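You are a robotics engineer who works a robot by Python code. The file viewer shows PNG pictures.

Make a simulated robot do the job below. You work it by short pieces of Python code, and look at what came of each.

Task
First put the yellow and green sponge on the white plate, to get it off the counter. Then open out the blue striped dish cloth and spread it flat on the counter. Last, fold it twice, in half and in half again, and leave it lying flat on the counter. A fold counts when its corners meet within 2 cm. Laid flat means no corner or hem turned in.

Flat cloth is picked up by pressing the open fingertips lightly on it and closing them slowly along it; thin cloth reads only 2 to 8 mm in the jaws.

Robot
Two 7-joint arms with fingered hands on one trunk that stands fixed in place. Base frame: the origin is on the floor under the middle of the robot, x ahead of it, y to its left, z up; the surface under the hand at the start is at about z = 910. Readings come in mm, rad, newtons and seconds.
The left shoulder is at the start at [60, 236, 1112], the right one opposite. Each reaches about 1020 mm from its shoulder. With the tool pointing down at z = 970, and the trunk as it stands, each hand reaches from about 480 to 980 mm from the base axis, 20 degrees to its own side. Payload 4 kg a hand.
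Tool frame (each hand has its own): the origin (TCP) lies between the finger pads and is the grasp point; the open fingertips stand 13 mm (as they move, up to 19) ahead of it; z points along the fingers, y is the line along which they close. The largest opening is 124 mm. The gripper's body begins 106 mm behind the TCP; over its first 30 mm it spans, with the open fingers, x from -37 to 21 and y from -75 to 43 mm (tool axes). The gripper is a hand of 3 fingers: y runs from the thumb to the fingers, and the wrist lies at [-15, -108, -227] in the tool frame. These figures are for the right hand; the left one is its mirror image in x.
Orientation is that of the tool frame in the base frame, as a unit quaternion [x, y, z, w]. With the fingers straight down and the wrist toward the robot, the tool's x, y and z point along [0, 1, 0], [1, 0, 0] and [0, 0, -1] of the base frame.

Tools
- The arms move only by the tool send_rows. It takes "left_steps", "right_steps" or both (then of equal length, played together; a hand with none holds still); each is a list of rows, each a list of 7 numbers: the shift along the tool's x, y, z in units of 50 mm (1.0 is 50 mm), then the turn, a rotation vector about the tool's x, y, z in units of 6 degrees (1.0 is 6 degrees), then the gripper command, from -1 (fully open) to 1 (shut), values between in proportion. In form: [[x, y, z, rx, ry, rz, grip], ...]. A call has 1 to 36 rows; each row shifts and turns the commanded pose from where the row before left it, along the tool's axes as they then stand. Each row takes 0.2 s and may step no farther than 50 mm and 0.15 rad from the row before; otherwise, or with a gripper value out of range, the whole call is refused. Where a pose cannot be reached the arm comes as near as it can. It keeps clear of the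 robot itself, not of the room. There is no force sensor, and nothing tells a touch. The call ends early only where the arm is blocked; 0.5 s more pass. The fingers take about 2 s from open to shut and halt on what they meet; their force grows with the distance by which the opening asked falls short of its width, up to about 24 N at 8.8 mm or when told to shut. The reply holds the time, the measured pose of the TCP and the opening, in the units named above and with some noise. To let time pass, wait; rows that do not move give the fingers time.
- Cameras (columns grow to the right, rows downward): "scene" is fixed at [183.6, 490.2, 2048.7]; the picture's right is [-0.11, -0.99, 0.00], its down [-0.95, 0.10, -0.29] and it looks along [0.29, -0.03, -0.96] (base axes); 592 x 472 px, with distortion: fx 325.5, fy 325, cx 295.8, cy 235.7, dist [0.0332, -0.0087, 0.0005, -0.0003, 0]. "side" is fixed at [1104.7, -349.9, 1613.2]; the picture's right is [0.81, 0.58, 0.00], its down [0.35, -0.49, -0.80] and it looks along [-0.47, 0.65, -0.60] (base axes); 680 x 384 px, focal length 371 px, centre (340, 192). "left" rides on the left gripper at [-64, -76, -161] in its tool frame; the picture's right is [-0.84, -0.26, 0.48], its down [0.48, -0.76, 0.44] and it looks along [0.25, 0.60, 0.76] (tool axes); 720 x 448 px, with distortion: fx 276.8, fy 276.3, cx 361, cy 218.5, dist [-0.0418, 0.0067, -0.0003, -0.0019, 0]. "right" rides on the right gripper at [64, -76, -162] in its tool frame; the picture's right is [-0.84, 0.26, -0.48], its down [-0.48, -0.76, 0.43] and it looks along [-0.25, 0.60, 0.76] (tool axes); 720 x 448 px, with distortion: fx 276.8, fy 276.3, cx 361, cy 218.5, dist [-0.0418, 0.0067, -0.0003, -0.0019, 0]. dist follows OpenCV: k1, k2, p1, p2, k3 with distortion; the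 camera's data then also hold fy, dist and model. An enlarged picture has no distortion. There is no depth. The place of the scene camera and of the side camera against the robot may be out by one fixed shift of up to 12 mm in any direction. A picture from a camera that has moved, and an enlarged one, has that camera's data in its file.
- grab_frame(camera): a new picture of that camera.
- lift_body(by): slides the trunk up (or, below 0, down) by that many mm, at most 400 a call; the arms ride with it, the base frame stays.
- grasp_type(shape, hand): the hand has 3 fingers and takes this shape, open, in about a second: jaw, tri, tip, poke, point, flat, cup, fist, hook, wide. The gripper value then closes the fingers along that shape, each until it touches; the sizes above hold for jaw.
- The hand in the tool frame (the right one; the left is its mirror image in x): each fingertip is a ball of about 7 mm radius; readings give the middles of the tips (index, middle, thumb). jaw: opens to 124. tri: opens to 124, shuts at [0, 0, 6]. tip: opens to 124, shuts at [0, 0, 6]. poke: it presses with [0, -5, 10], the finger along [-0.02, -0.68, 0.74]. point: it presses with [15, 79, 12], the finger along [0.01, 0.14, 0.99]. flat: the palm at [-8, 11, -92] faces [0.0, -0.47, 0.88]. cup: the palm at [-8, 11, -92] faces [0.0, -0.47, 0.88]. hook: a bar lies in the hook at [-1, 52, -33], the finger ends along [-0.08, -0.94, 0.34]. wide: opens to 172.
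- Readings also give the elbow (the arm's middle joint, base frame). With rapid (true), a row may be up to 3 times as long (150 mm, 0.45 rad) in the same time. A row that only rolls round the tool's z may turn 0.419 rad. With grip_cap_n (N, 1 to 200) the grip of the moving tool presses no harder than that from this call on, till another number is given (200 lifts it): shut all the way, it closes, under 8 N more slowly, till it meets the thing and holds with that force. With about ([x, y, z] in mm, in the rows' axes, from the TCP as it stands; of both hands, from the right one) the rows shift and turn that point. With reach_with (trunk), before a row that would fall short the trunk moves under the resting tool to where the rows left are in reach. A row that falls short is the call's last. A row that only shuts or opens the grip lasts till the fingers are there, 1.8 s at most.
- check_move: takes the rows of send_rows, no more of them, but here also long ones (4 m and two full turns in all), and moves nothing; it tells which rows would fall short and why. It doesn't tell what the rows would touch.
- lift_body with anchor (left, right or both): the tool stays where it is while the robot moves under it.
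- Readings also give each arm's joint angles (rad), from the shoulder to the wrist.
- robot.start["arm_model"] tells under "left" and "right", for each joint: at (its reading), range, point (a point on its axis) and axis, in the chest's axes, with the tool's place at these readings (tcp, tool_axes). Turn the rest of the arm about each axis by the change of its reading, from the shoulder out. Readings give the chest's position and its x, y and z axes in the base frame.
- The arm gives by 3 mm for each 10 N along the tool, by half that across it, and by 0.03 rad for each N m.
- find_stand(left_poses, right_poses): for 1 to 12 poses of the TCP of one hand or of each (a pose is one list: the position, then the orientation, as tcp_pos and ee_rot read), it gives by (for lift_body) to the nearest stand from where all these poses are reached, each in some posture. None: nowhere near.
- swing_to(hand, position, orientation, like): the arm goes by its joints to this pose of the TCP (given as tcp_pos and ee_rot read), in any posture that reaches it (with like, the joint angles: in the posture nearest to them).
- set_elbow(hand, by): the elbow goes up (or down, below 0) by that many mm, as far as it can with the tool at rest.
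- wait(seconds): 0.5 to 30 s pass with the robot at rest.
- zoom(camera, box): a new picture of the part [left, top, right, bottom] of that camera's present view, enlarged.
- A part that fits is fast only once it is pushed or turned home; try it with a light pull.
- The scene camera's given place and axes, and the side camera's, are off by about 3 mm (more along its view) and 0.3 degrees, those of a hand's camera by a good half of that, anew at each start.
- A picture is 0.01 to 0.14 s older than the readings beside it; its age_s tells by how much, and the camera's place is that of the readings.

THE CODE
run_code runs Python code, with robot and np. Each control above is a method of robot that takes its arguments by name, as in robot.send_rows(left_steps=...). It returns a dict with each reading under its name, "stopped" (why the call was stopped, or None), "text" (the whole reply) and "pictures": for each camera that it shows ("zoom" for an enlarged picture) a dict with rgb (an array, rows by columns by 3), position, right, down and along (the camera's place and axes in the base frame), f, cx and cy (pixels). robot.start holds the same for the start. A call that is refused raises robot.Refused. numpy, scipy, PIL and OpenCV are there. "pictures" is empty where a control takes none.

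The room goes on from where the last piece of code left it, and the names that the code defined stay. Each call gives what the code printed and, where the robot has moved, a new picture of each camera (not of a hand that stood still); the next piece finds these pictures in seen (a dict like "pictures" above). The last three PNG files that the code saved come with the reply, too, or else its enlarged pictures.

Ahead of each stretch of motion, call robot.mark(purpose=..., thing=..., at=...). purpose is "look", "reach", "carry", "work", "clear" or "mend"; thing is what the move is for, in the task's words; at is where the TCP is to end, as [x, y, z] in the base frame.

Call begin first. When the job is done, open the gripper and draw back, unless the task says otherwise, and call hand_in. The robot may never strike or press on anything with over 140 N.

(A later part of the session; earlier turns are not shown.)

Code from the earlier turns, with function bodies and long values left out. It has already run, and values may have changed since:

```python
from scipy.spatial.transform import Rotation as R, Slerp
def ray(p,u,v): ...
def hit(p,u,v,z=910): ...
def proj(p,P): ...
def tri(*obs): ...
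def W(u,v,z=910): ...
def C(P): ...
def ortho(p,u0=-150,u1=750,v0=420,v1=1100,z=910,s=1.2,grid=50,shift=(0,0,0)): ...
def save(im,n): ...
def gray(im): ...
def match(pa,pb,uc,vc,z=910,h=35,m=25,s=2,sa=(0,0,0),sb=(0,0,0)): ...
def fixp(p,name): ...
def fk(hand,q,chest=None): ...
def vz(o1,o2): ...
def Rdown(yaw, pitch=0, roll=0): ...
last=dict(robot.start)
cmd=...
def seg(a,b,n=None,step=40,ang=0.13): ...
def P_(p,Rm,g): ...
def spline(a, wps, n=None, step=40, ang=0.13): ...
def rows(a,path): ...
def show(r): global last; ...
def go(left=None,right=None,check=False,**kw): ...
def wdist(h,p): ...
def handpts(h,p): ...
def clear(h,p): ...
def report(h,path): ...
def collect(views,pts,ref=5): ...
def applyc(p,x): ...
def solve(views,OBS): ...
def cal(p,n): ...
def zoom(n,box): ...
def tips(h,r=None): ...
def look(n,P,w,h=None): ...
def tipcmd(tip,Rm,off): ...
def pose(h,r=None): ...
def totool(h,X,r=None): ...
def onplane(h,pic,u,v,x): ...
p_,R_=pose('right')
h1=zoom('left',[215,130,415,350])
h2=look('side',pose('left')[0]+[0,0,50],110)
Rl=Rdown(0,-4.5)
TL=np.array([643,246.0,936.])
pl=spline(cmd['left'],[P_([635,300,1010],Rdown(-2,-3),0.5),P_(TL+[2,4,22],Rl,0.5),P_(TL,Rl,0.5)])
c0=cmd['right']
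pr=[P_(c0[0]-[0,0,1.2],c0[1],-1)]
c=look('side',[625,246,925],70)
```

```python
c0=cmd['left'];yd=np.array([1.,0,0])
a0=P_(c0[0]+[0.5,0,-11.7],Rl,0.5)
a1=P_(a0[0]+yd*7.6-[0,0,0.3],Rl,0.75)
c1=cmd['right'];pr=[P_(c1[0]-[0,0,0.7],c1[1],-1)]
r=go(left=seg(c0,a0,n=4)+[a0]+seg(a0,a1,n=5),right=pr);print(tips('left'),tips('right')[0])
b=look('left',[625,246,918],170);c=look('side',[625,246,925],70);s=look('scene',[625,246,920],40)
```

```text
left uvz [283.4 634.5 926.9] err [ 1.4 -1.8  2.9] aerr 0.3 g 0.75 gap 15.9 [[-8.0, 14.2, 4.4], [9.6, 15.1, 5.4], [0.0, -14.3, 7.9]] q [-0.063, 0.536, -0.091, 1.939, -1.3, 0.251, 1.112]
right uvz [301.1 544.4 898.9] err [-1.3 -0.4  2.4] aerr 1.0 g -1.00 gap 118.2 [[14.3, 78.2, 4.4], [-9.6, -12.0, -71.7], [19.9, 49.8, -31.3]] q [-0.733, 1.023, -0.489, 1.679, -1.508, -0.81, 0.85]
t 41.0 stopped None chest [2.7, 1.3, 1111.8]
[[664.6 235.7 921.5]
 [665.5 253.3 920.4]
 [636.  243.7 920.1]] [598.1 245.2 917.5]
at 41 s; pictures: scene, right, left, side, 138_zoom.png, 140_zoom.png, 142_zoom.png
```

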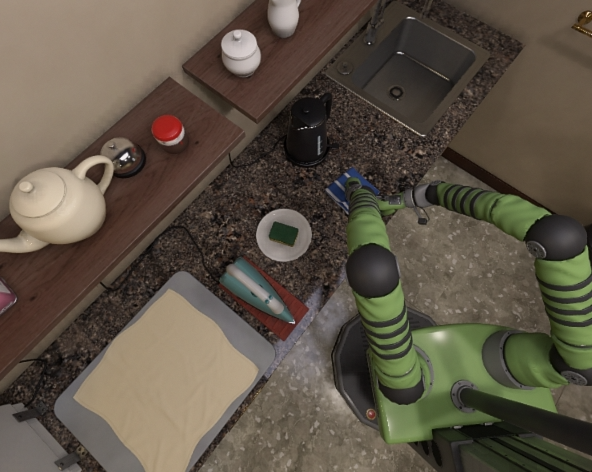

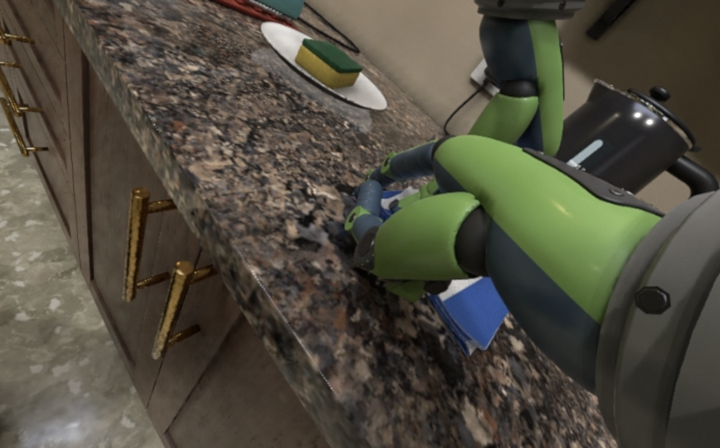

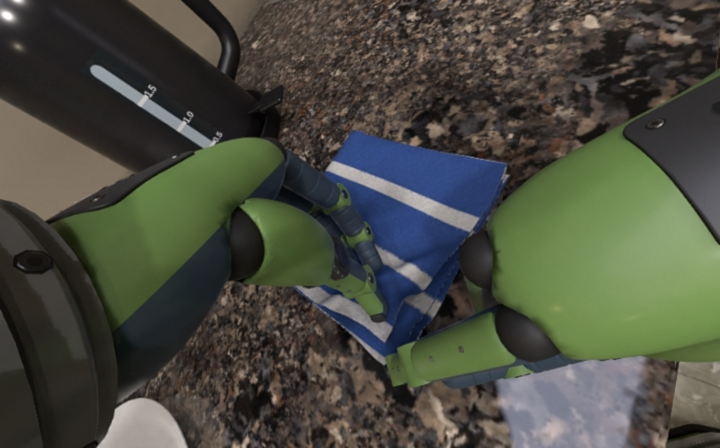

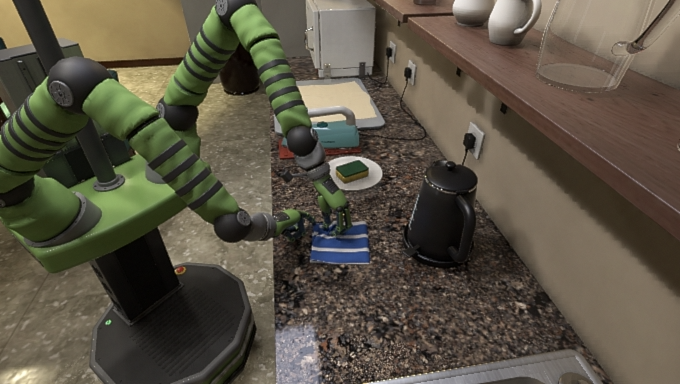

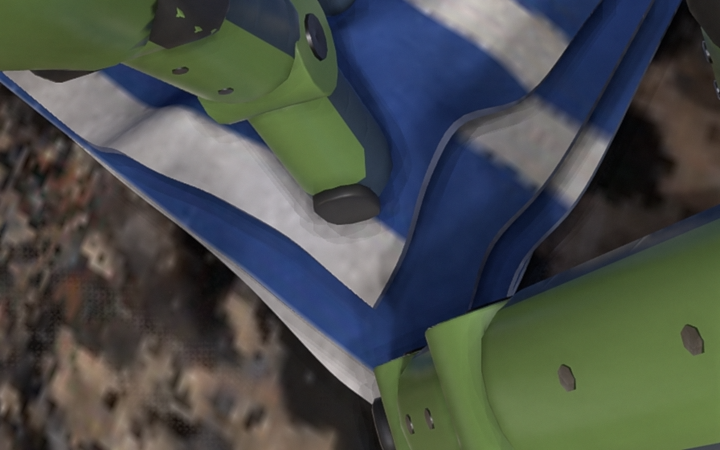

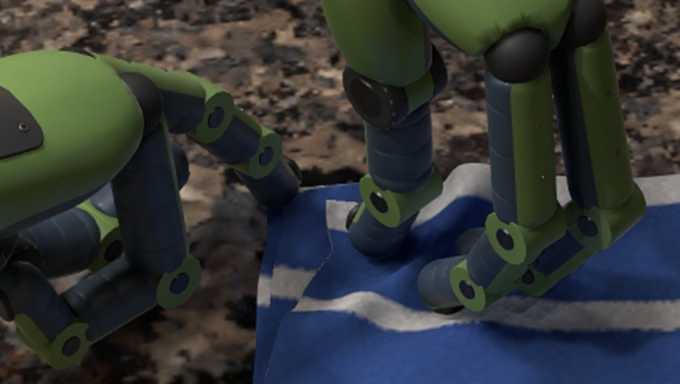

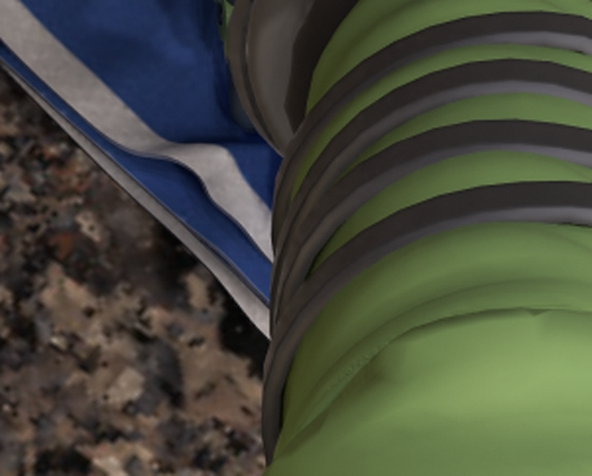

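```python
c0=cmd['left']
a0=P_(c0[0]+[0,0,-0.7],Rdown(0,-5.5),0.75)
a1=P_(a0[0]+yd*7.0-[0,0,0.3],a0[1],1.0)
a2=P_(a1[0]+[6,0,28],Rdown(0,0),1.0)
robot.mark(purpose='work',thing='blue striped dish cloth, pinch and lift the top corner',at=[float(x) for x in a2[0]])
r=go(left=[a0]+seg(a0,a1,n=5)+[a1]*3+seg(a1,a2,n=4));print(tips('left'),tips('right')[0])
b=look('left',[645,246,935],220);c=look('side',[645,246,935],90)
```

```text
left uvz [290.7 643.9 950.4] err [-0.4 -1.7 -0.6] aerr 0.2 g 1.00 gap 1.7 [[-7.3, 3.9, 3.5], [9.0, 5.3, 3.1], [2.0, -5.5, 6.6]] q [-0.145, 0.501, -0.176, 1.95, -1.44, 0.208, 1.264]
right uvz [301.1 544.5 899.2] err [-1.4 -0.3  2.7] aerr 1.0 g -1.00 gap 0.1 [[15.4, 76.5, 5.2], [-9.6, -12.0, -71.7], [19.9, 49.8, -31.3]] q [-0.735, 1.021, -0.489, 1.681, -1.508, -0.81, 0.85]
t 44.2 stopped None chest [2.7, 1.4, 1111.8]
[[666.5 237.8 946.9]
 [667.9 254.1 947.3]
 [657.1 247.1 943.8]] [596.7 244.1 916.6]
at 44 s; pictures: scene, right, left, side, 146_zoom.png, 148_zoom.png
```

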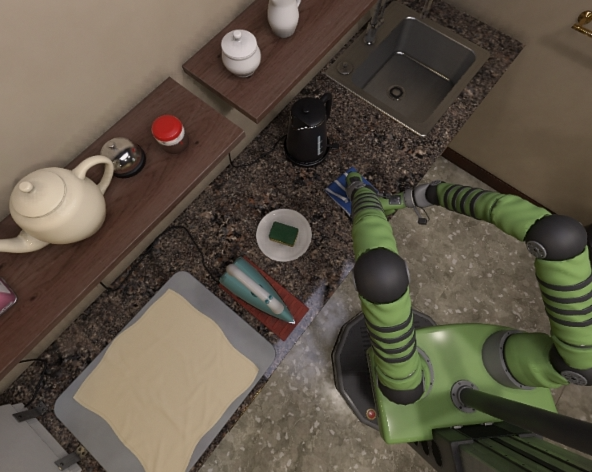

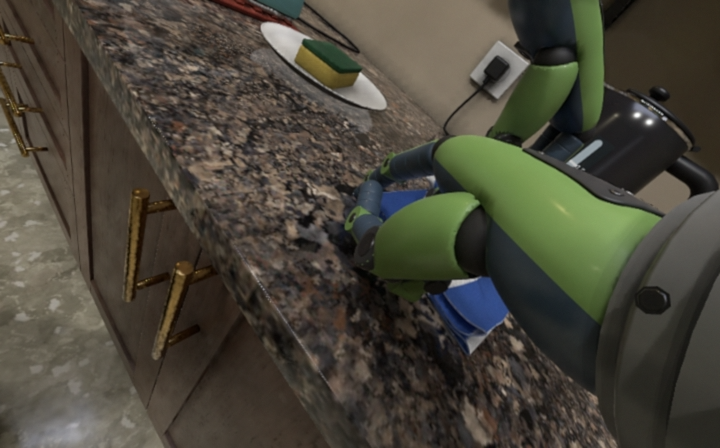

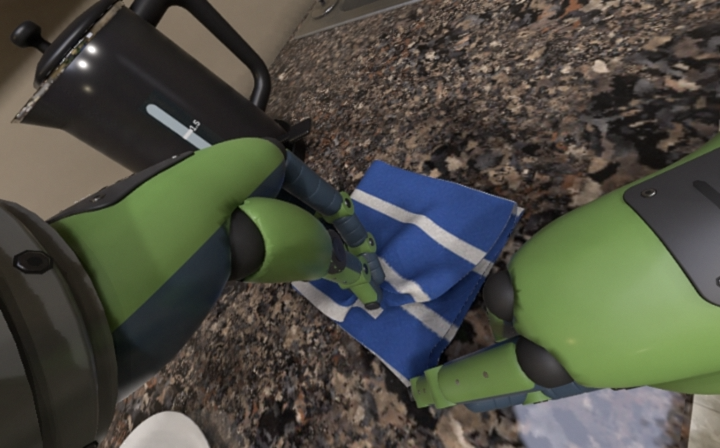

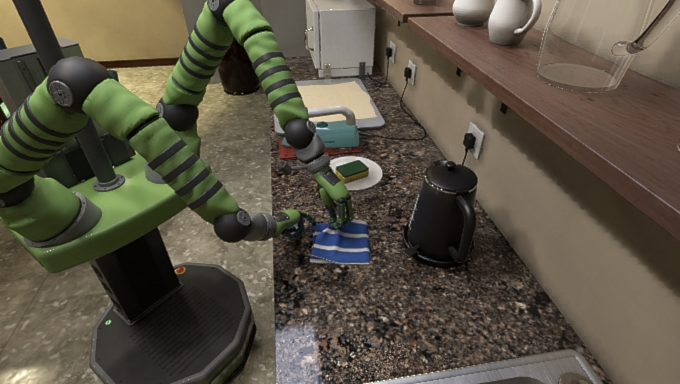

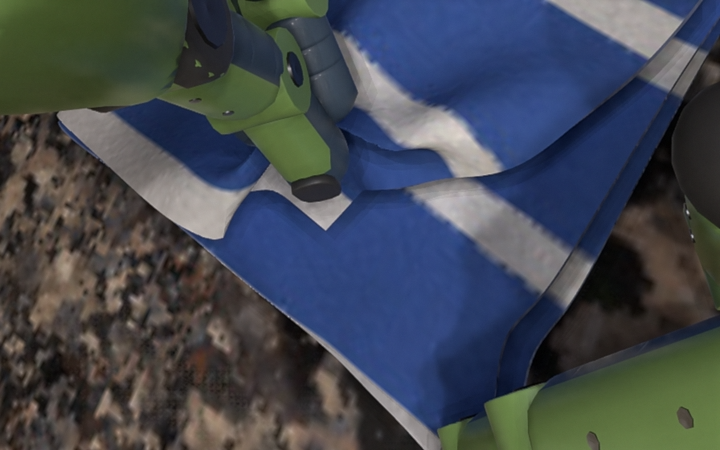

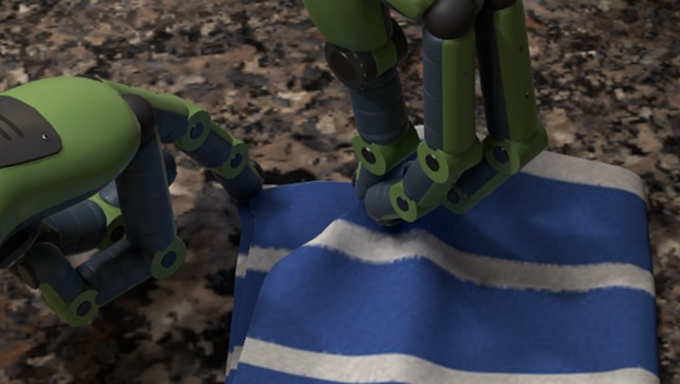

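```python
robot.mark(purpose='work',thing='blue striped dish cloth, lift it by one corner to open it',at=[640,270,1325])
c0=cmd['left'];c1=cmd['right']
pl=spline(c0,[P_([660,250,1050],Rdown(0,15),1),P_([640,270,1325],Rdown(-5,35),1)],step=30)
pr=spline(c1,[P_(c1[0]+[-3,-12,30],c1[1],-1),P_([590,70,1040],Rdown(70,40),-1)],n=10)
report('left',pl)
go(left=pl,right=pr,check=True)
r=go(left=pl,right=pr)
r=robot.grasp_type(shape='jaw',hand='right');show(r)
c=look('side',[640,270,1120],300,260);a=look('right',[640,270,1100],600);b=look('left',[640,270,1200],400)
```

```text
left 17 rows; wrist max 501 {'kettle': 147, 'handle': 243, 'switch': 153, 'shelf': 176}
every row is in reach
left fingertips at the last pose, as now bent (base frame): [[643.0, 261.0, 1326.0], [646.0, 277.0, 1328.0], [638.0, 271.0, 1317.0]]
right fingertips at the last pose, as now bent (base frame): [[595.0, 133.0, 1087.0], [579.0, 14.0, 1088.0], [575.0, 93.0, 1097.0]]
left uvz [ 255.5  644.7 1326.7] err [-1.6 -0.6  1.7] aerr 0.2 g 1.00 gap 1.2 [[-7.3, 3.9, 3.5], [9.5, 5.9, 4.3], [2.0, -5.5, 6.6]] q [-0.244, -0.112, -0.091, 1.941, -1.208, 0.187, 0.883]
right uvz [ 365.   466.4 1040.7] err [ 0.7 -2.9  0.7] aerr 0.2 g -1.00 gap 118.1 [[15.9, 78.4, 3.6], [-9.6, -12.0, -71.7], [19.9, 49.8, -31.3]] q [-0.597, 0.653, -0.494, 2.035, -1.26, -1.049, 0.545]
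t 48.7 stopped None chest [1.2, 1.9, 1111.6]
left uvz [ 255.5  644.7 1326.6] err [-1.6 -0.6  1.6] aerr 0.2 g 1.00 gap 1.2 [[-7.3, 3.9, 3.5], [8.5, 6.9, 3.9], [2.0, -5.5, 6.6]] q [-0.244, -0.112, -0.091, 1.941, -1.208, 0.187, 0.883]
right uvz [ 364.1  466.4 1041.7] err [-0.3 -2.9  1.7] aerr 0.2 g -1.00 gap 113.4 [[8.3, 68.8, 4.6], [-8.6, 57.4, 5.3], [1.1, -61.2, 4.1]] q [-0.597, 0.651, -0.494, 2.033, -1.26, -1.047, 0.546]
t 49.7 stopped None chest [1.2, 1.9, 1111.6]
at 51 s; pictures: scene, right, left, side, 154_zoom.png, 156_zoom.png, 158_zoom.png
```

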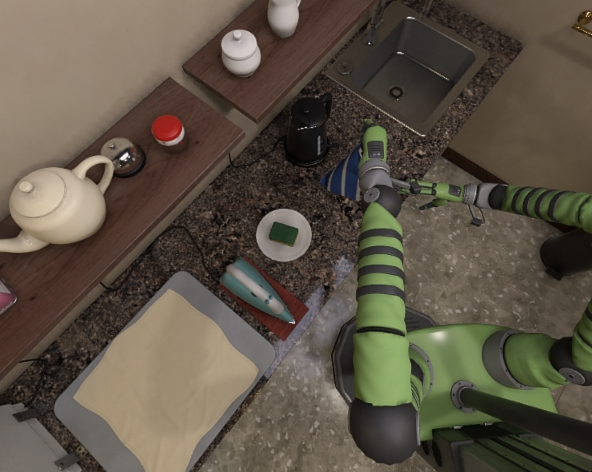

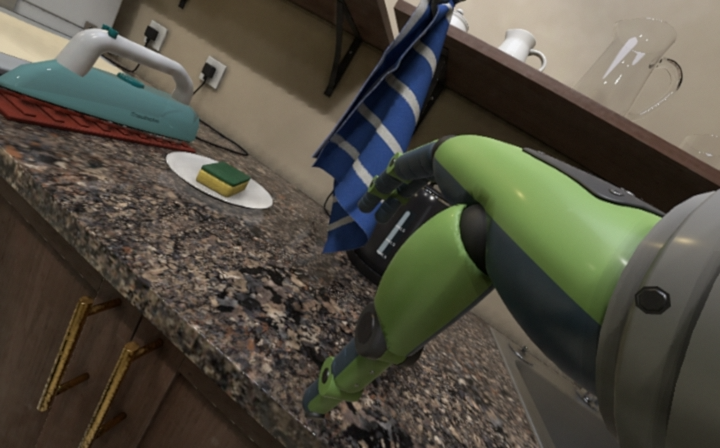

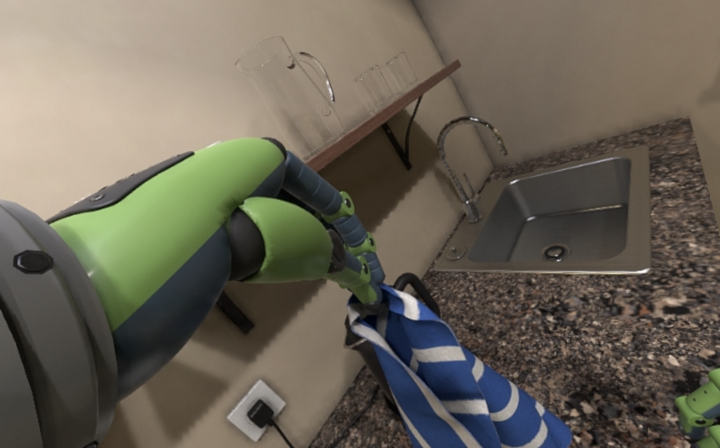

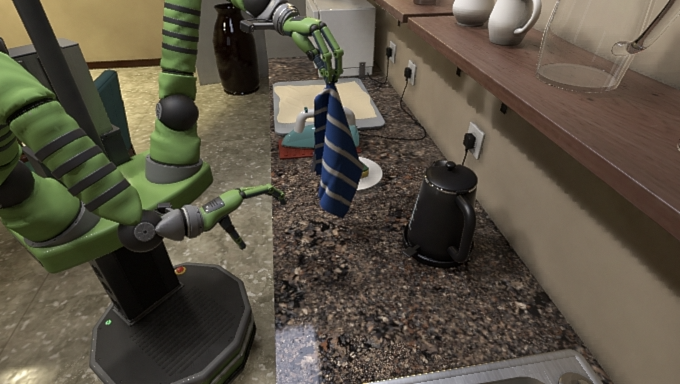

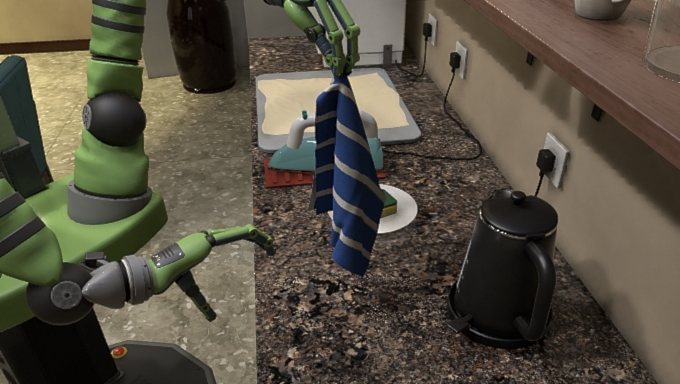

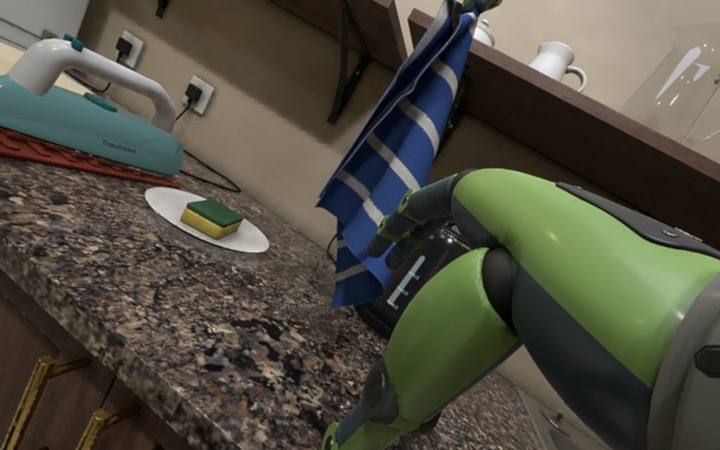

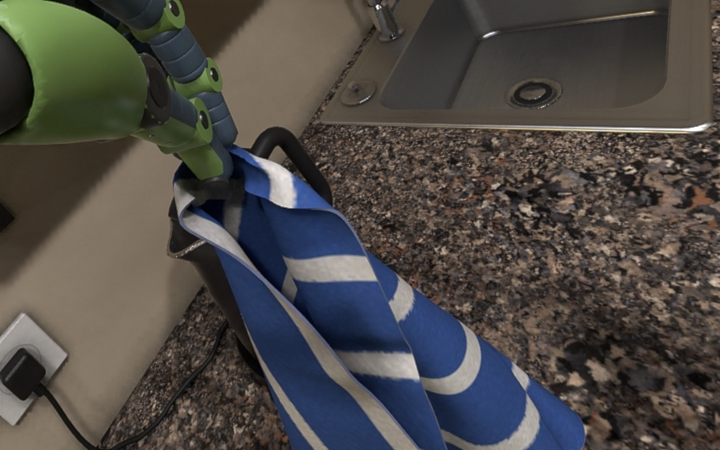

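```python
a=zoom('right',[290,90,400,200]);c=zoom('side',[295,110,375,225]);s=zoom('scene',[310,130,390,215])
```

```text
at 56 s; pictures: 160_zoom.png, 161_zoom.png, 162_zoom.png
```

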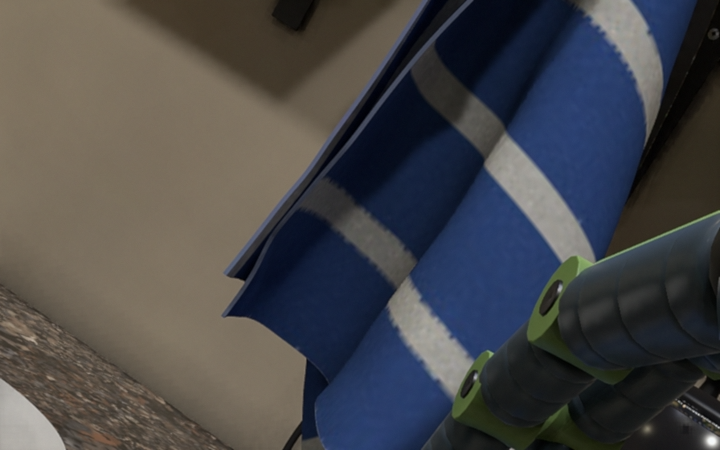

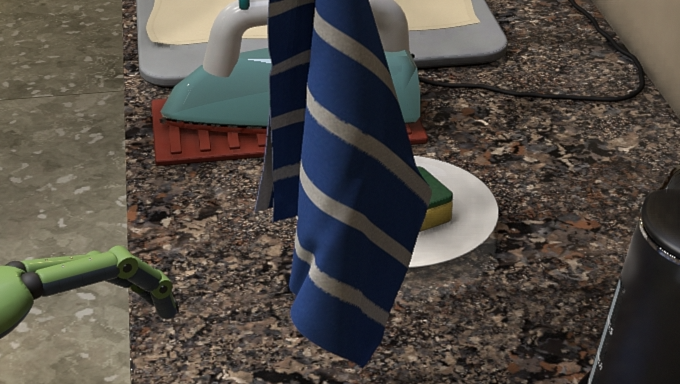

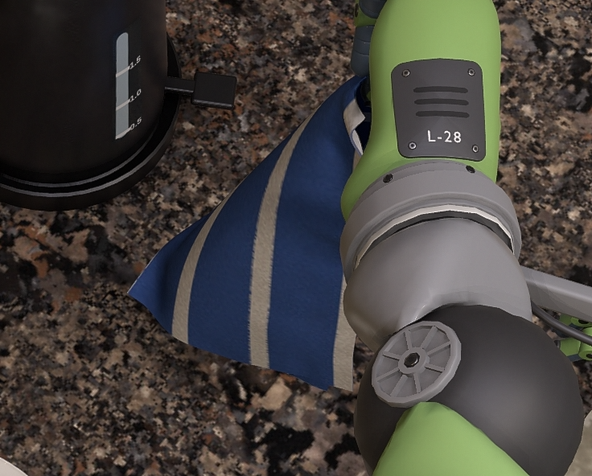

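```python
C2,e=tri((a,222,316),(c,273,221));print('C2',C2,C(C2),e)
C4,e=tri((a,224,273),(c,257,211));print('C4',C4,C(C4),e,proj(s,C4),proj(s,C2))
for nm,qa,qc in [('stripe1 hem',(312,192),(271,176)),('stripe2 hem',(420,55),(271,120))]:
    X,e=tri((a,*qa),(c,*qc));print(nm,X,e)
X,e=tri((s,128,293),(c,431,195));print('crease end',X,e)
a2=zoom('right',[300,130,420,270]);l2=zoom('left',[350,300,600,448]);c2=zoom('side',[300,75,370,180])
```

```text
C2 [ 595.   261.9 1066.6] [ 231.2  607.6 1066.6] [0.5, 0.5]
C4 [ 586.5  253.4 1078.4] [ 231.3  595.5 1078.4] [1.5, 1.5] [[342.9 396.7]] [[322.2 392.8]]
stripe1 hem [ 598.6  257.8 1111.8] [1.0, 1.0]
stripe2 hem [ 604.1  255.1 1161.5] [0.3, 0.3]
crease end [ 672.6  366.  1064.1] [0.9, 0.9]
at 60 s; pictures: 163_zoom.png, 164_zoom.png, 165_zoom.png
```

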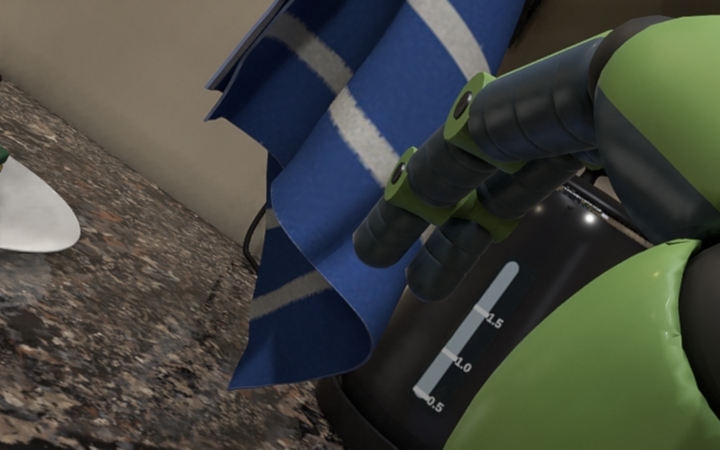

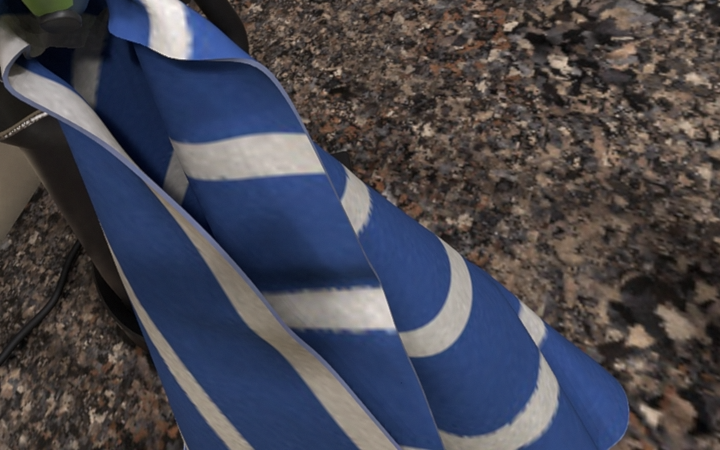

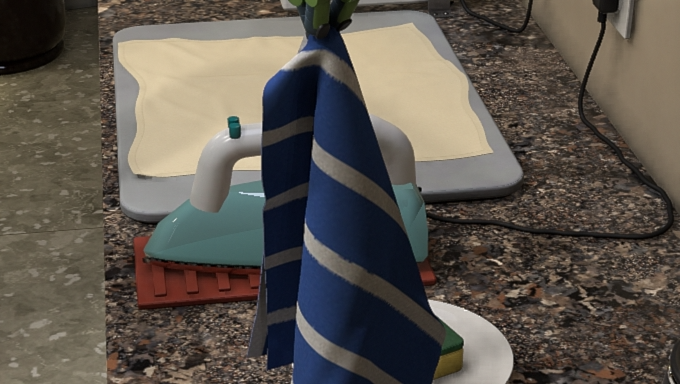

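```python
def epi(p1,q,p2,curve):
    curve=np.array(curve,float);best=None
    for A,B in zip(curve[:-1],curve[1:]):
        for t in np.linspace(0,1,25):
            w=A+(B-A)*t;X,e=tri((p1,*q),(p2,*w))
            if best is None or e[0]<best[1][0]: best=(X,e,w)
    return best
for q in [(280,219),(288,217),(297,214)]: print('C2 hem',epi(c,q,a,[(222,316),(245,318),(270,332),(305,357),(328,383)]))
for q in [(285,172),(297,168)]: print('stripe',epi(c,q,a,[(312,192),(360,228),(405,270)]))
a3=zoom('right',[305,140,345,185]);c3=zoom('side',[306,160,330,184]);s3_=zoom('scene',[330,180,375,210])
print(proj(c3,[C2,C4]),proj(a3,[C2,C4]),proj(s3_,[C2,C4]))
for q in [(352,390),(300,377),(260,365),(180,340)]:
    o,d=ray(s,*q);print(q,[o+d*(z-o[2])/d[2] for z in (1078,1060)])
```

```text
C2 hem (array([ 599.8,  264.9, 1068.2]), [0.0, 0.0], array([235.4, 317.2]))
C2 hem (array([ 601.6,  272.5, 1066.6]), [0.0, 0.0], array([231.6, 316.8]))
C2 hem (array([ 602.5,  282.7, 1064. ]), [0.1, 0.1], array([222., 316.]))
stripe (array([ 605.4,  266.6, 1112.2]), [0.0, 0.0], array([322. , 199.5]))
stripe (array([ 609.3,  276.3, 1112.2]), [0.1, 0.1], array([322. , 199.5]))
[[290.8 255.8]
 [212.4 201.9]] [[220.5 273.6]
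 [226.3 176.7]] [[324.4 306.8]
 [373.1 316. ]]
(352, 390) [array([ 590.2,  247.4, 1078. ]), array([ 597.7,  242.7, 1060. ])]
(300, 377) [array([ 601.4,  275.8, 1078. ]), array([ 609.1,  271.7, 1060. ])]
(260, 365) [array([ 611.4,  297.5, 1078. ]), array([ 619.2,  293.8, 1060. ])]
(180, 340) [array([ 631.9,  341.2, 1078. ]), array([ 640.2,  338.3, 1060. ])]
at 64 s; pictures: 166_zoom.png, 167_zoom.png, 168_zoom.png
```

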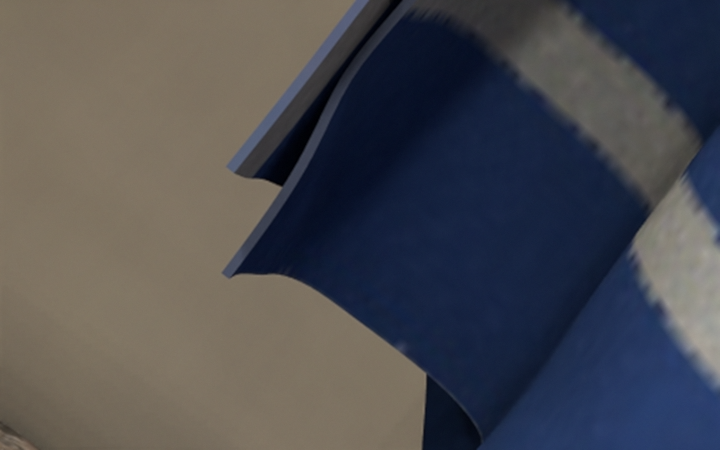

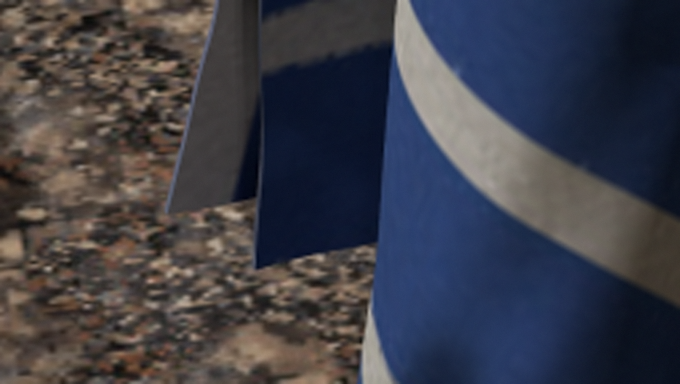

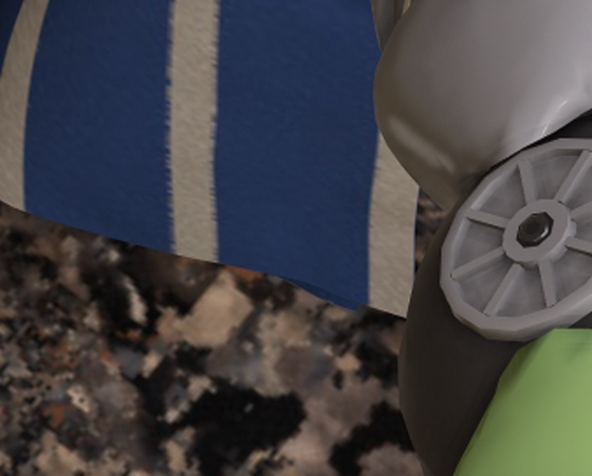

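```python
import time
for i in range(3): time.sleep(1.2);robot.grab_frame(camera='side')
a=zoom('right',[300,0,470,180]);l=zoom('left',[330,270,560,448]);c=zoom('side',[295,80,355,180])
```

```text
at 72 s; pictures: 172_zoom.png, 173_zoom.png, 174_zoom.png
```

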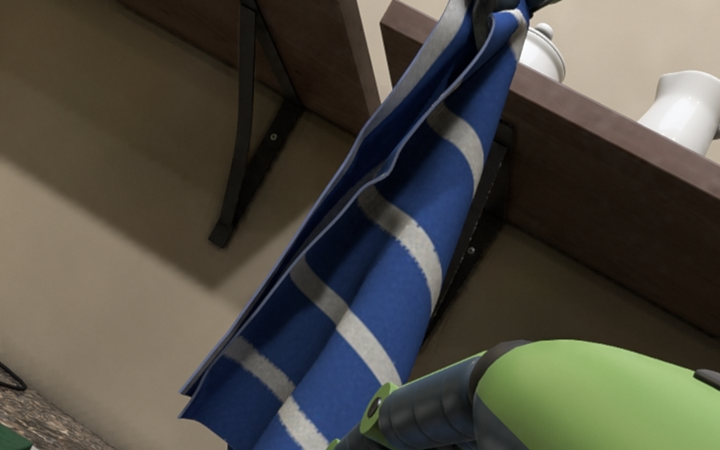

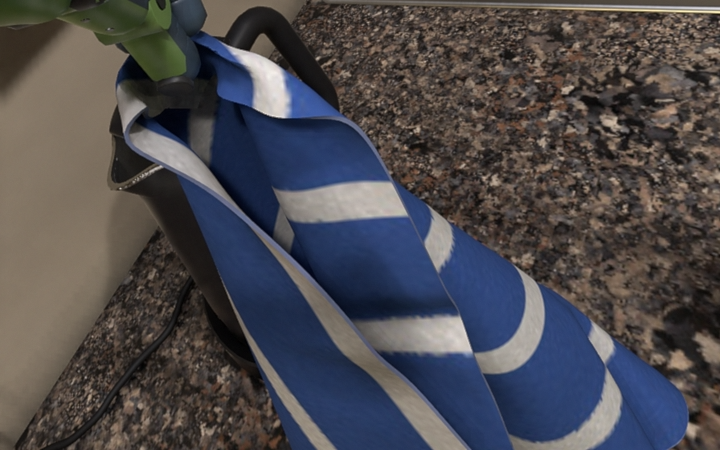

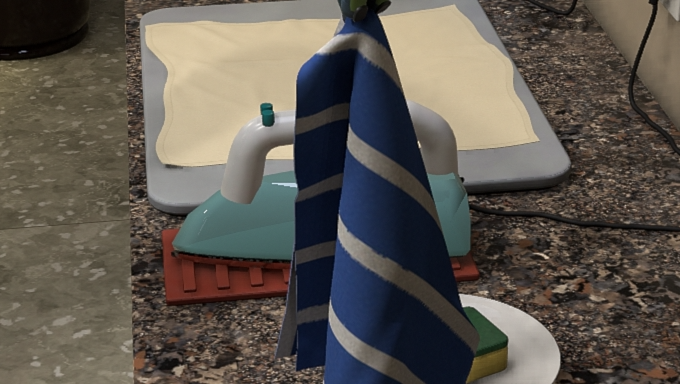

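```python
print('C2 hem')
for qa,qc,ql in [((428,120),(297,126),(400,198)),((361,198),(296,196),(466,335)),((292,273),(295,258),None),((222,352),(297,319),None),((178,418),(297,369),None)]:
    o=[(a,*qa),(c,*qc)]+([(l,*ql)] if ql else []);X,e=tri(*o);print(X,e)
h4a=[(437,15),(400,80),(358,140),(320,200),(280,260),(240,320),(205,362),(181,392)]
print('C4 hem')
for ql in [(130,148),(190,177),(245,218),(300,275),(350,328),(400,375),(440,415),(468,448)]:
    print(ql,epi(l,ql,a,h4a)[:2])
print('C4',tri((a,181,392),(c,276,359)))
print('valley stripes')
print(tri((l,283,205),(c,349,110)))
for qa,qc in [((476,180),(352,140)),((440,280),(338,225)),((340,325),(330,305))]: print(tri((a,*qa),(c,*qc)))
print('C2 wing inner face, left cam');
for ql in [(290,205),(345,200),(360,333),(410,333)]: 
    z=1258 if ql[1]<250 else 1210
    print(hit(l,*ql,z))
```

```text
C2 hem
[ 620.   241.9 1251.4] [7.3, 5.5, 4.9]
[ 612.6  245.4 1204.7] [4.2, 3.4, 3.0]
[ 603.1  252.8 1157.4] [1.6, 1.6]
[ 595.9  259.4 1107.3] [0.5, 0.5]
[ 593.6  259.3 1067.4] [0.1, 0.1]
C4 hem
(130, 148) (array([ 622.2,  295.3, 1305.4]), [4.0, 4.0])
(190, 177) (array([ 614.8,  281.7, 1296.5]), [1.8, 1.8])
(245, 218) (array([ 609.6,  272.9, 1284. ]), [0.1, 0.1])
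(300, 275) (array([ 609. ,  270.2, 1259.4]), [0.0, 0.0])
(350, 328) (array([ 606.1,  267.1, 1238.3]), [0.1, 0.1])
(400, 375) (array([ 602.8,  262.5, 1219.4]), [0.1, 0.1])
(440, 415) (array([ 600.9,  259.6, 1201.7]), [0.1, 0.1])
(468, 448) (array([ 599.7,  258.3, 1186.9]), [0.0, 0.0])
C4 (array([ 585. ,  248. , 1079.8]), [1.4, 1.4])
valley stripes
(array([ 633.2,  270.8, 1259.3]), [0.9, 0.9])
(array([ 656.8,  248.6, 1249.4]), [6.7, 6.7])
(array([ 658.2,  231.7, 1200.2]), [8.7, 8.7])
(array([ 637.1,  241.6, 1146.2]), [3.4, 3.4])
C2 wing inner face, left cam
[ 632.4  268.4 1258. ]
[ 625.5  252.2 1258. ]
[ 624.  272. 1210.]
[ 618.2  257.5 1210. ]
at 72 s; pictures: none, as the robot has not moved
```

```python
print(tri((a,428,120),(l,400,198)),tri((c,297,126),(l,400,198)),tri((a,361,198),(l,466,335)),tri((c,296,196),(l,466,335)))
h2a=[(488,45),(435,105),(400,145),(388,175),(360,190),(330,225),(295,265),(260,305)]
for ql in [(375,150),(400,198),(430,260),(466,335),(490,395),(512,445)]: print(ql,epi(l,ql,a,h2a))
def Rside(yaw_s,off=22,up=0):
    yz=np.radians(yaw_s-off);z=np.array([np.cos(yz),np.sin(yz),0]);y=np.array([np.sin(yz),-np.cos(yz),0])
    return np.stack([np.cross(y,z),y,z],1)
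Rh=Rside(66);sv=np.array([np.cos(np.radians(66)),np.sin(np.radians(66)),0]);nv=np.array([sv[1],-sv[0],0])
print(Rh*100,np.degrees(R.from_matrix(cmd['right'][1].T@Rh).magnitude()))
H=np.array([617,243,1232.])
pre=H-35*sv-2.5*nv
p1=spline(cmd['right'],[P_([590,130,1150],Slerp([0,1],R.from_matrix([cmd['right'][1],Rh]))(0.6).as_matrix(),0),P_(pre,Rh,0.66)],ang=0.14)
go(right=p1,check=True)
p2=seg(p1[-1],P_(H+10*sv,Rh,0.66),n=2)+seg(P_(H+10*sv,Rh,0.66),P_([598,268,1082],Rh,0.66),n=4)
go(right=p1+p2,check=True);print(len(p1))
```

```text
(array([ 622.7,  241.3, 1246.9]), [4.9, 4.9]) (array([ 619.8,  238.6, 1257.6]), [1.1, 1.1]) (array([ 614. ,  244.8, 1201.9]), [2.8, 2.8]) (array([ 612.9,  243.4, 1209.1]), [0.7, 0.7])
(375, 150) (array([ 620.8,  236.7, 1273.7]), [0.2, 0.2], array([477. ,  57.5]))
(400, 198) (array([ 617.8,  237.6, 1258.9]), [0.2, 0.2], array([452.7,  85. ]))
(430, 260) (array([ 614.5,  239.8, 1238. ]), [0.1, 0.1], array([417.5, 125. ]))
(466, 335) (array([ 612.3,  242.8, 1209. ]), [0.0, 0.0], array([375.2, 181.9]))
(490, 395) (array([ 607. ,  245.9, 1191.1]), [0.0, 0.0], array([342.5, 210.4]))
(512, 445) (array([ 604.3,  248.5, 1172.3]), [0.1, 0.1], array([314. , 243.3]))
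[[ -0.   69.5  71.9]
 [  0.  -71.9  69.5]
 [100.    0.    0. ]] 112.27417203806468
every row is in reach
right fingertips at the last pose, as now bent (base frame): [[650.0, 165.0, 1241.0], [650.0, 165.0, 1224.0], [552.0, 262.0, 1233.0]]
every row is in reach
right fingertips at the last pose, as now bent (base frame): [[647.0, 221.0, 1092.0], [647.0, 221.0, 1075.0], [549.0, 318.0, 1083.0]]
18
at 76 s; pictures: scene, side
```

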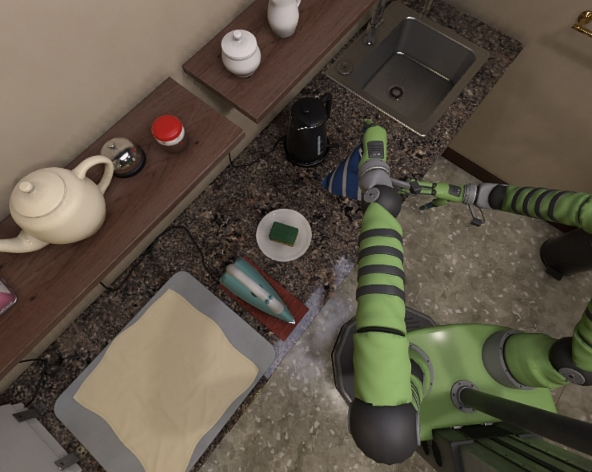

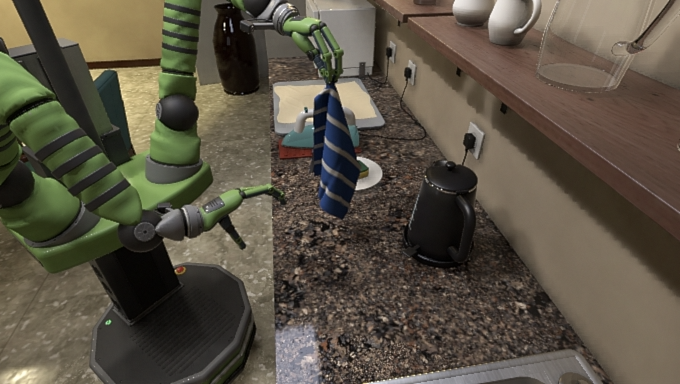

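```python
H=np.array([614,240.5,1228.])
pre=H-40*sv-2.5*nv
robot.mark(purpose='reach',thing='blue striped dish cloth, neighbouring corner',at=[598,268,1082])
p1=spline(cmd['right'],[P_([580,125,1150],Slerp([0,1],R.from_matrix([cmd['right'][1],Rh]))(0.6).as_matrix(),0.1),P_(pre,Rh,0.66)],ang=0.14)
r=go(right=p1);print(tips('right'))
a=look('right',H,220);l=zoom('left',[330,270,600,448]);c=look('side',H,90,70)
```

```text
left uvz [ 255.1  645.  1326.5] err [-2.  -0.3  1.5] aerr 0.2 g 1.00 gap 1.2 [[-7.3, 3.9, 3.5], [8.5, 6.9, 3.9], [2.0, -5.5, 6.6]] q [-0.241, -0.112, -0.089, 1.943, -1.218, 0.185, 0.894]
right uvz [ 269.6  566.  1230.2] err [-2.5 -1.9  2.2] aerr 0.2 g 0.66 gap 21.8 [[8.7, 17.1, 4.6], [-9.2, 16.7, 4.4], [-0.8, -18.6, 7.7]] q [-0.826, 0.665, 0.096, 2.021, 0.84, -1.255, 0.848]
t 80.9 stopped None chest [1.6, 0.9, 1112.3]
[[ 607.5  196.3 1238.9]
 [ 607.1  196.5 1221. ]
 [ 584.9  224.1 1229.5]]
at 82 s; pictures: scene, right, side, 180_zoom.png, 181_zoom.png, 183_zoom.png
```

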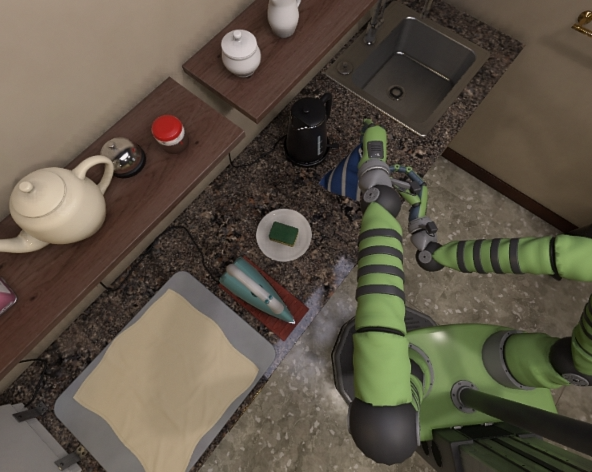

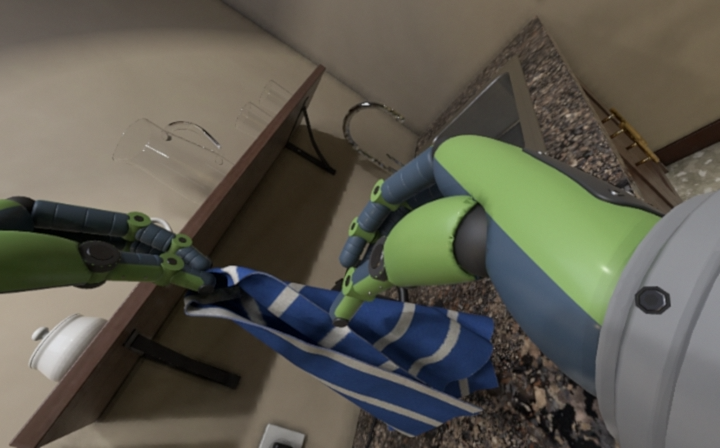

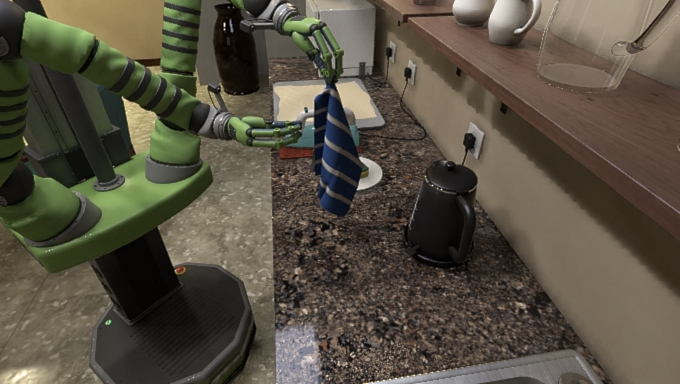

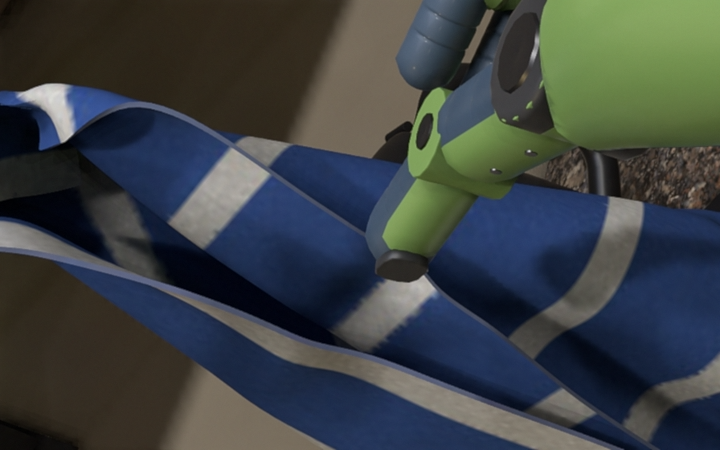

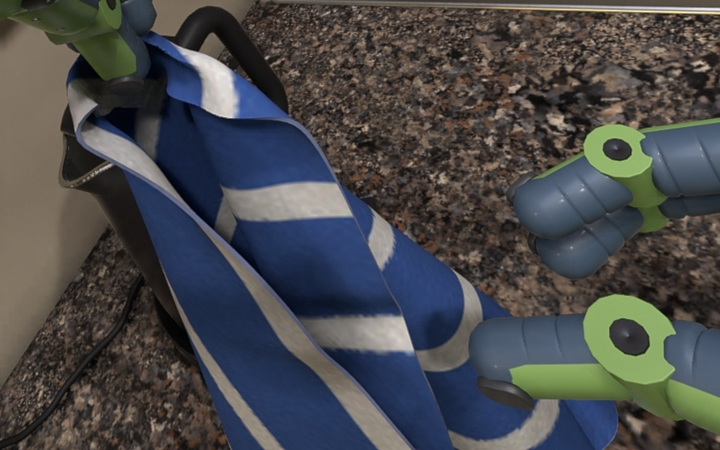

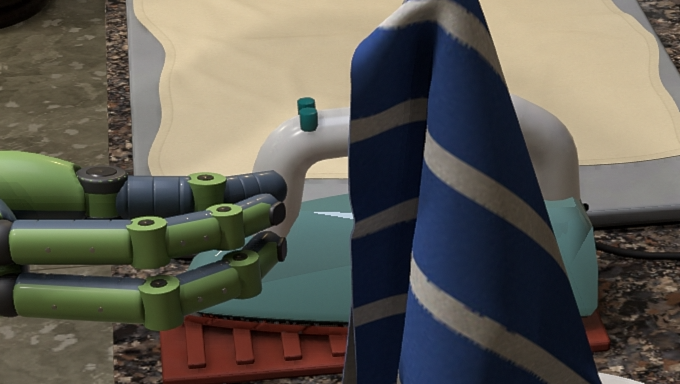

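```python
err=pose('right')[0]-cmd['right'][0];print(err)
def at(h,s=9,n=1.0): return P_(np.array(h,float)+s*sv+n*nv-err,Rh,0.66)
p=spline(cmd['right'],[at([614,240.5,1229],-18,0.5),at([614,240.5,1228],9,0.5)],n=5)
r=go(right=p);print(tips('right'))
a=look('right',H,220);l=zoom('left',[330,270,600,448])
```

```text
[-3.1  0.4  2.2]
left uvz [ 255.1  645.  1326.5] err [-2.  -0.3  1.5] aerr 0.2 g 1.00 gap 1.2 [[-7.3, 3.9, 3.5], [8.5, 6.9, 3.9], [2.0, -5.5, 6.6]] q [-0.241, -0.112, -0.089, 1.943, -1.218, 0.187, 0.894]
right uvz [ 257.4  612.8 1226.5] err [-2.1 -3.7  0.7] aerr 0.2 g 0.66 gap 21.8 [[8.7, 17.1, 4.6], [-9.2, 16.7, 4.4], [-0.8, -18.6, 7.7]] q [-0.836, 0.764, 0.098, 1.866, 0.859, -1.225, 0.796]
t 83.1 stopped None chest [1.7, 1.0, 1112.3]
[[ 632.3  237.9 1235.2]
 [ 631.9  238.1 1217.3]
 [ 609.7  265.7 1225.8]]
at 83 s; pictures: scene, right, side, 187_zoom.png, 188_zoom.png
```

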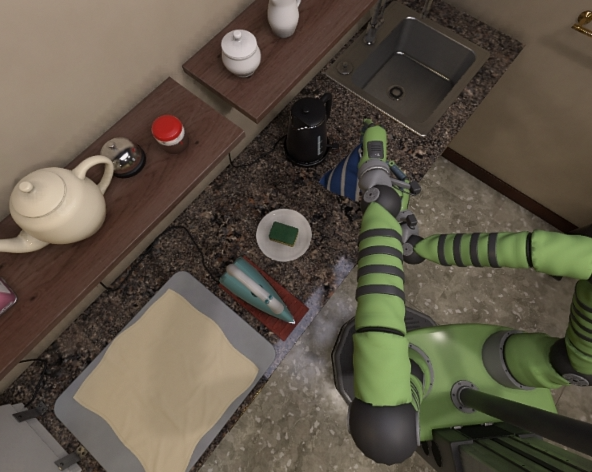

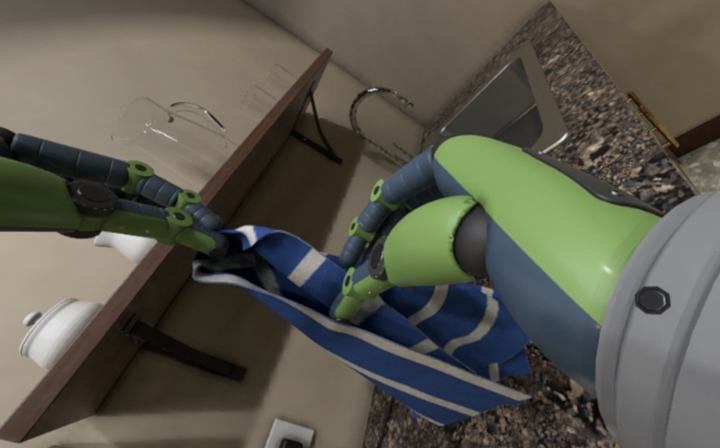

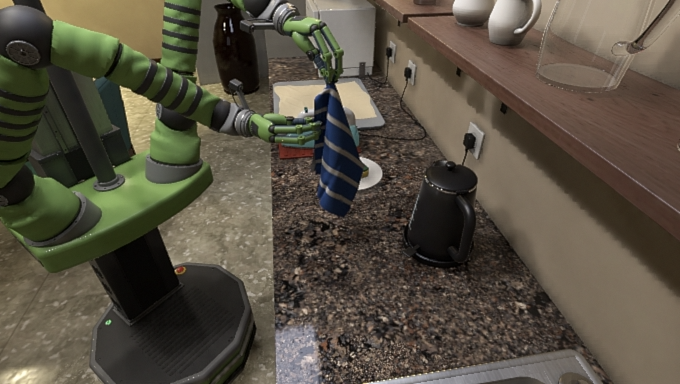

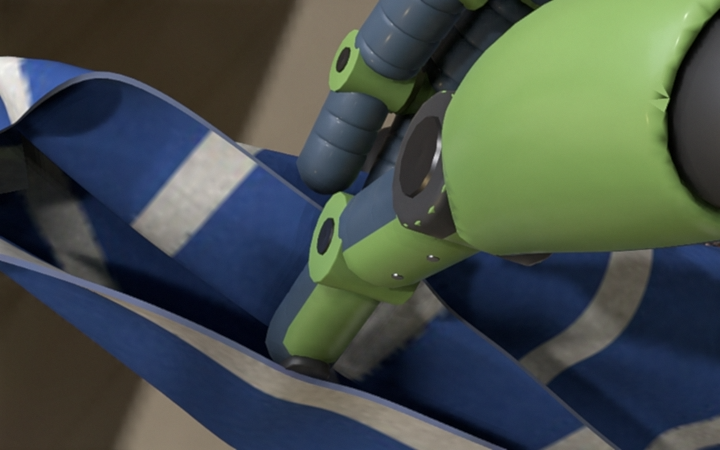

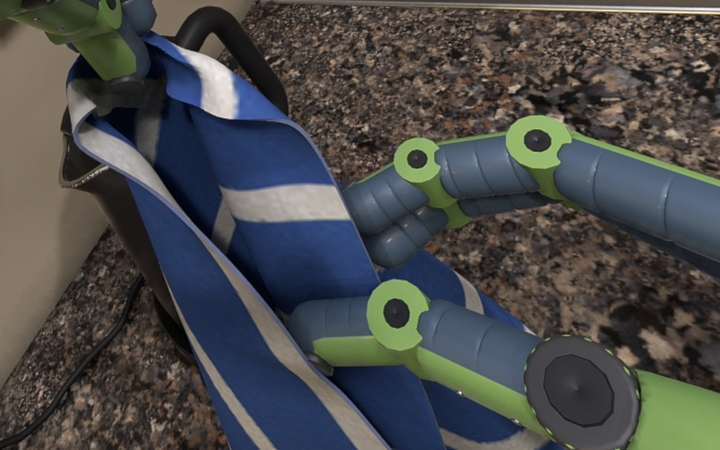

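```python
err=np.array([-3.8,-0.6,1.2])
p=spline(cmd['right'],[at([611.5,243.5,1205],11,1.5),at([603,252,1157],11,2.5),at([596,259,1107],11,3),at([594.5,259.5,1083],11,3)],n=11)
r=go(right=p);print(tips('right'))
T=pose('right')[0]
a=look('right',T,220);c=look('side',T,70,50);s=look('scene',T,50)
```

```text
left uvz [ 255.   644.9 1326.6] err [-2.  -0.4  1.6] aerr 0.2 g 1.00 gap 1.2 [[-7.3, 3.9, 3.5], [8.5, 6.9, 3.9], [2.0, -5.5, 6.6]] q [-0.241, -0.112, -0.089, 1.943, -1.22, 0.187, 0.895]
right uvz [ 232.8  617.4 1083.6] err [-0.8 -2.6  1.8] aerr 0.2 g 0.66 gap 21.8 [[8.7, 17.1, 4.6], [-9.2, 16.7, 4.4], [-0.8, -18.6, 7.7]] q [-0.831, 1.044, 0.079, 1.864, 0.77, -1.407, 1.012]
t 86.1 stopped None chest [1.7, 1.2, 1112.3]
[[ 618.3  258.6 1092.3]
 [ 617.9  258.8 1074.4]
 [ 595.7  286.4 1082.9]]
at 86 s; pictures: scene, right, side, 192_zoom.png, 194_zoom.png, 196_zoom.png
```

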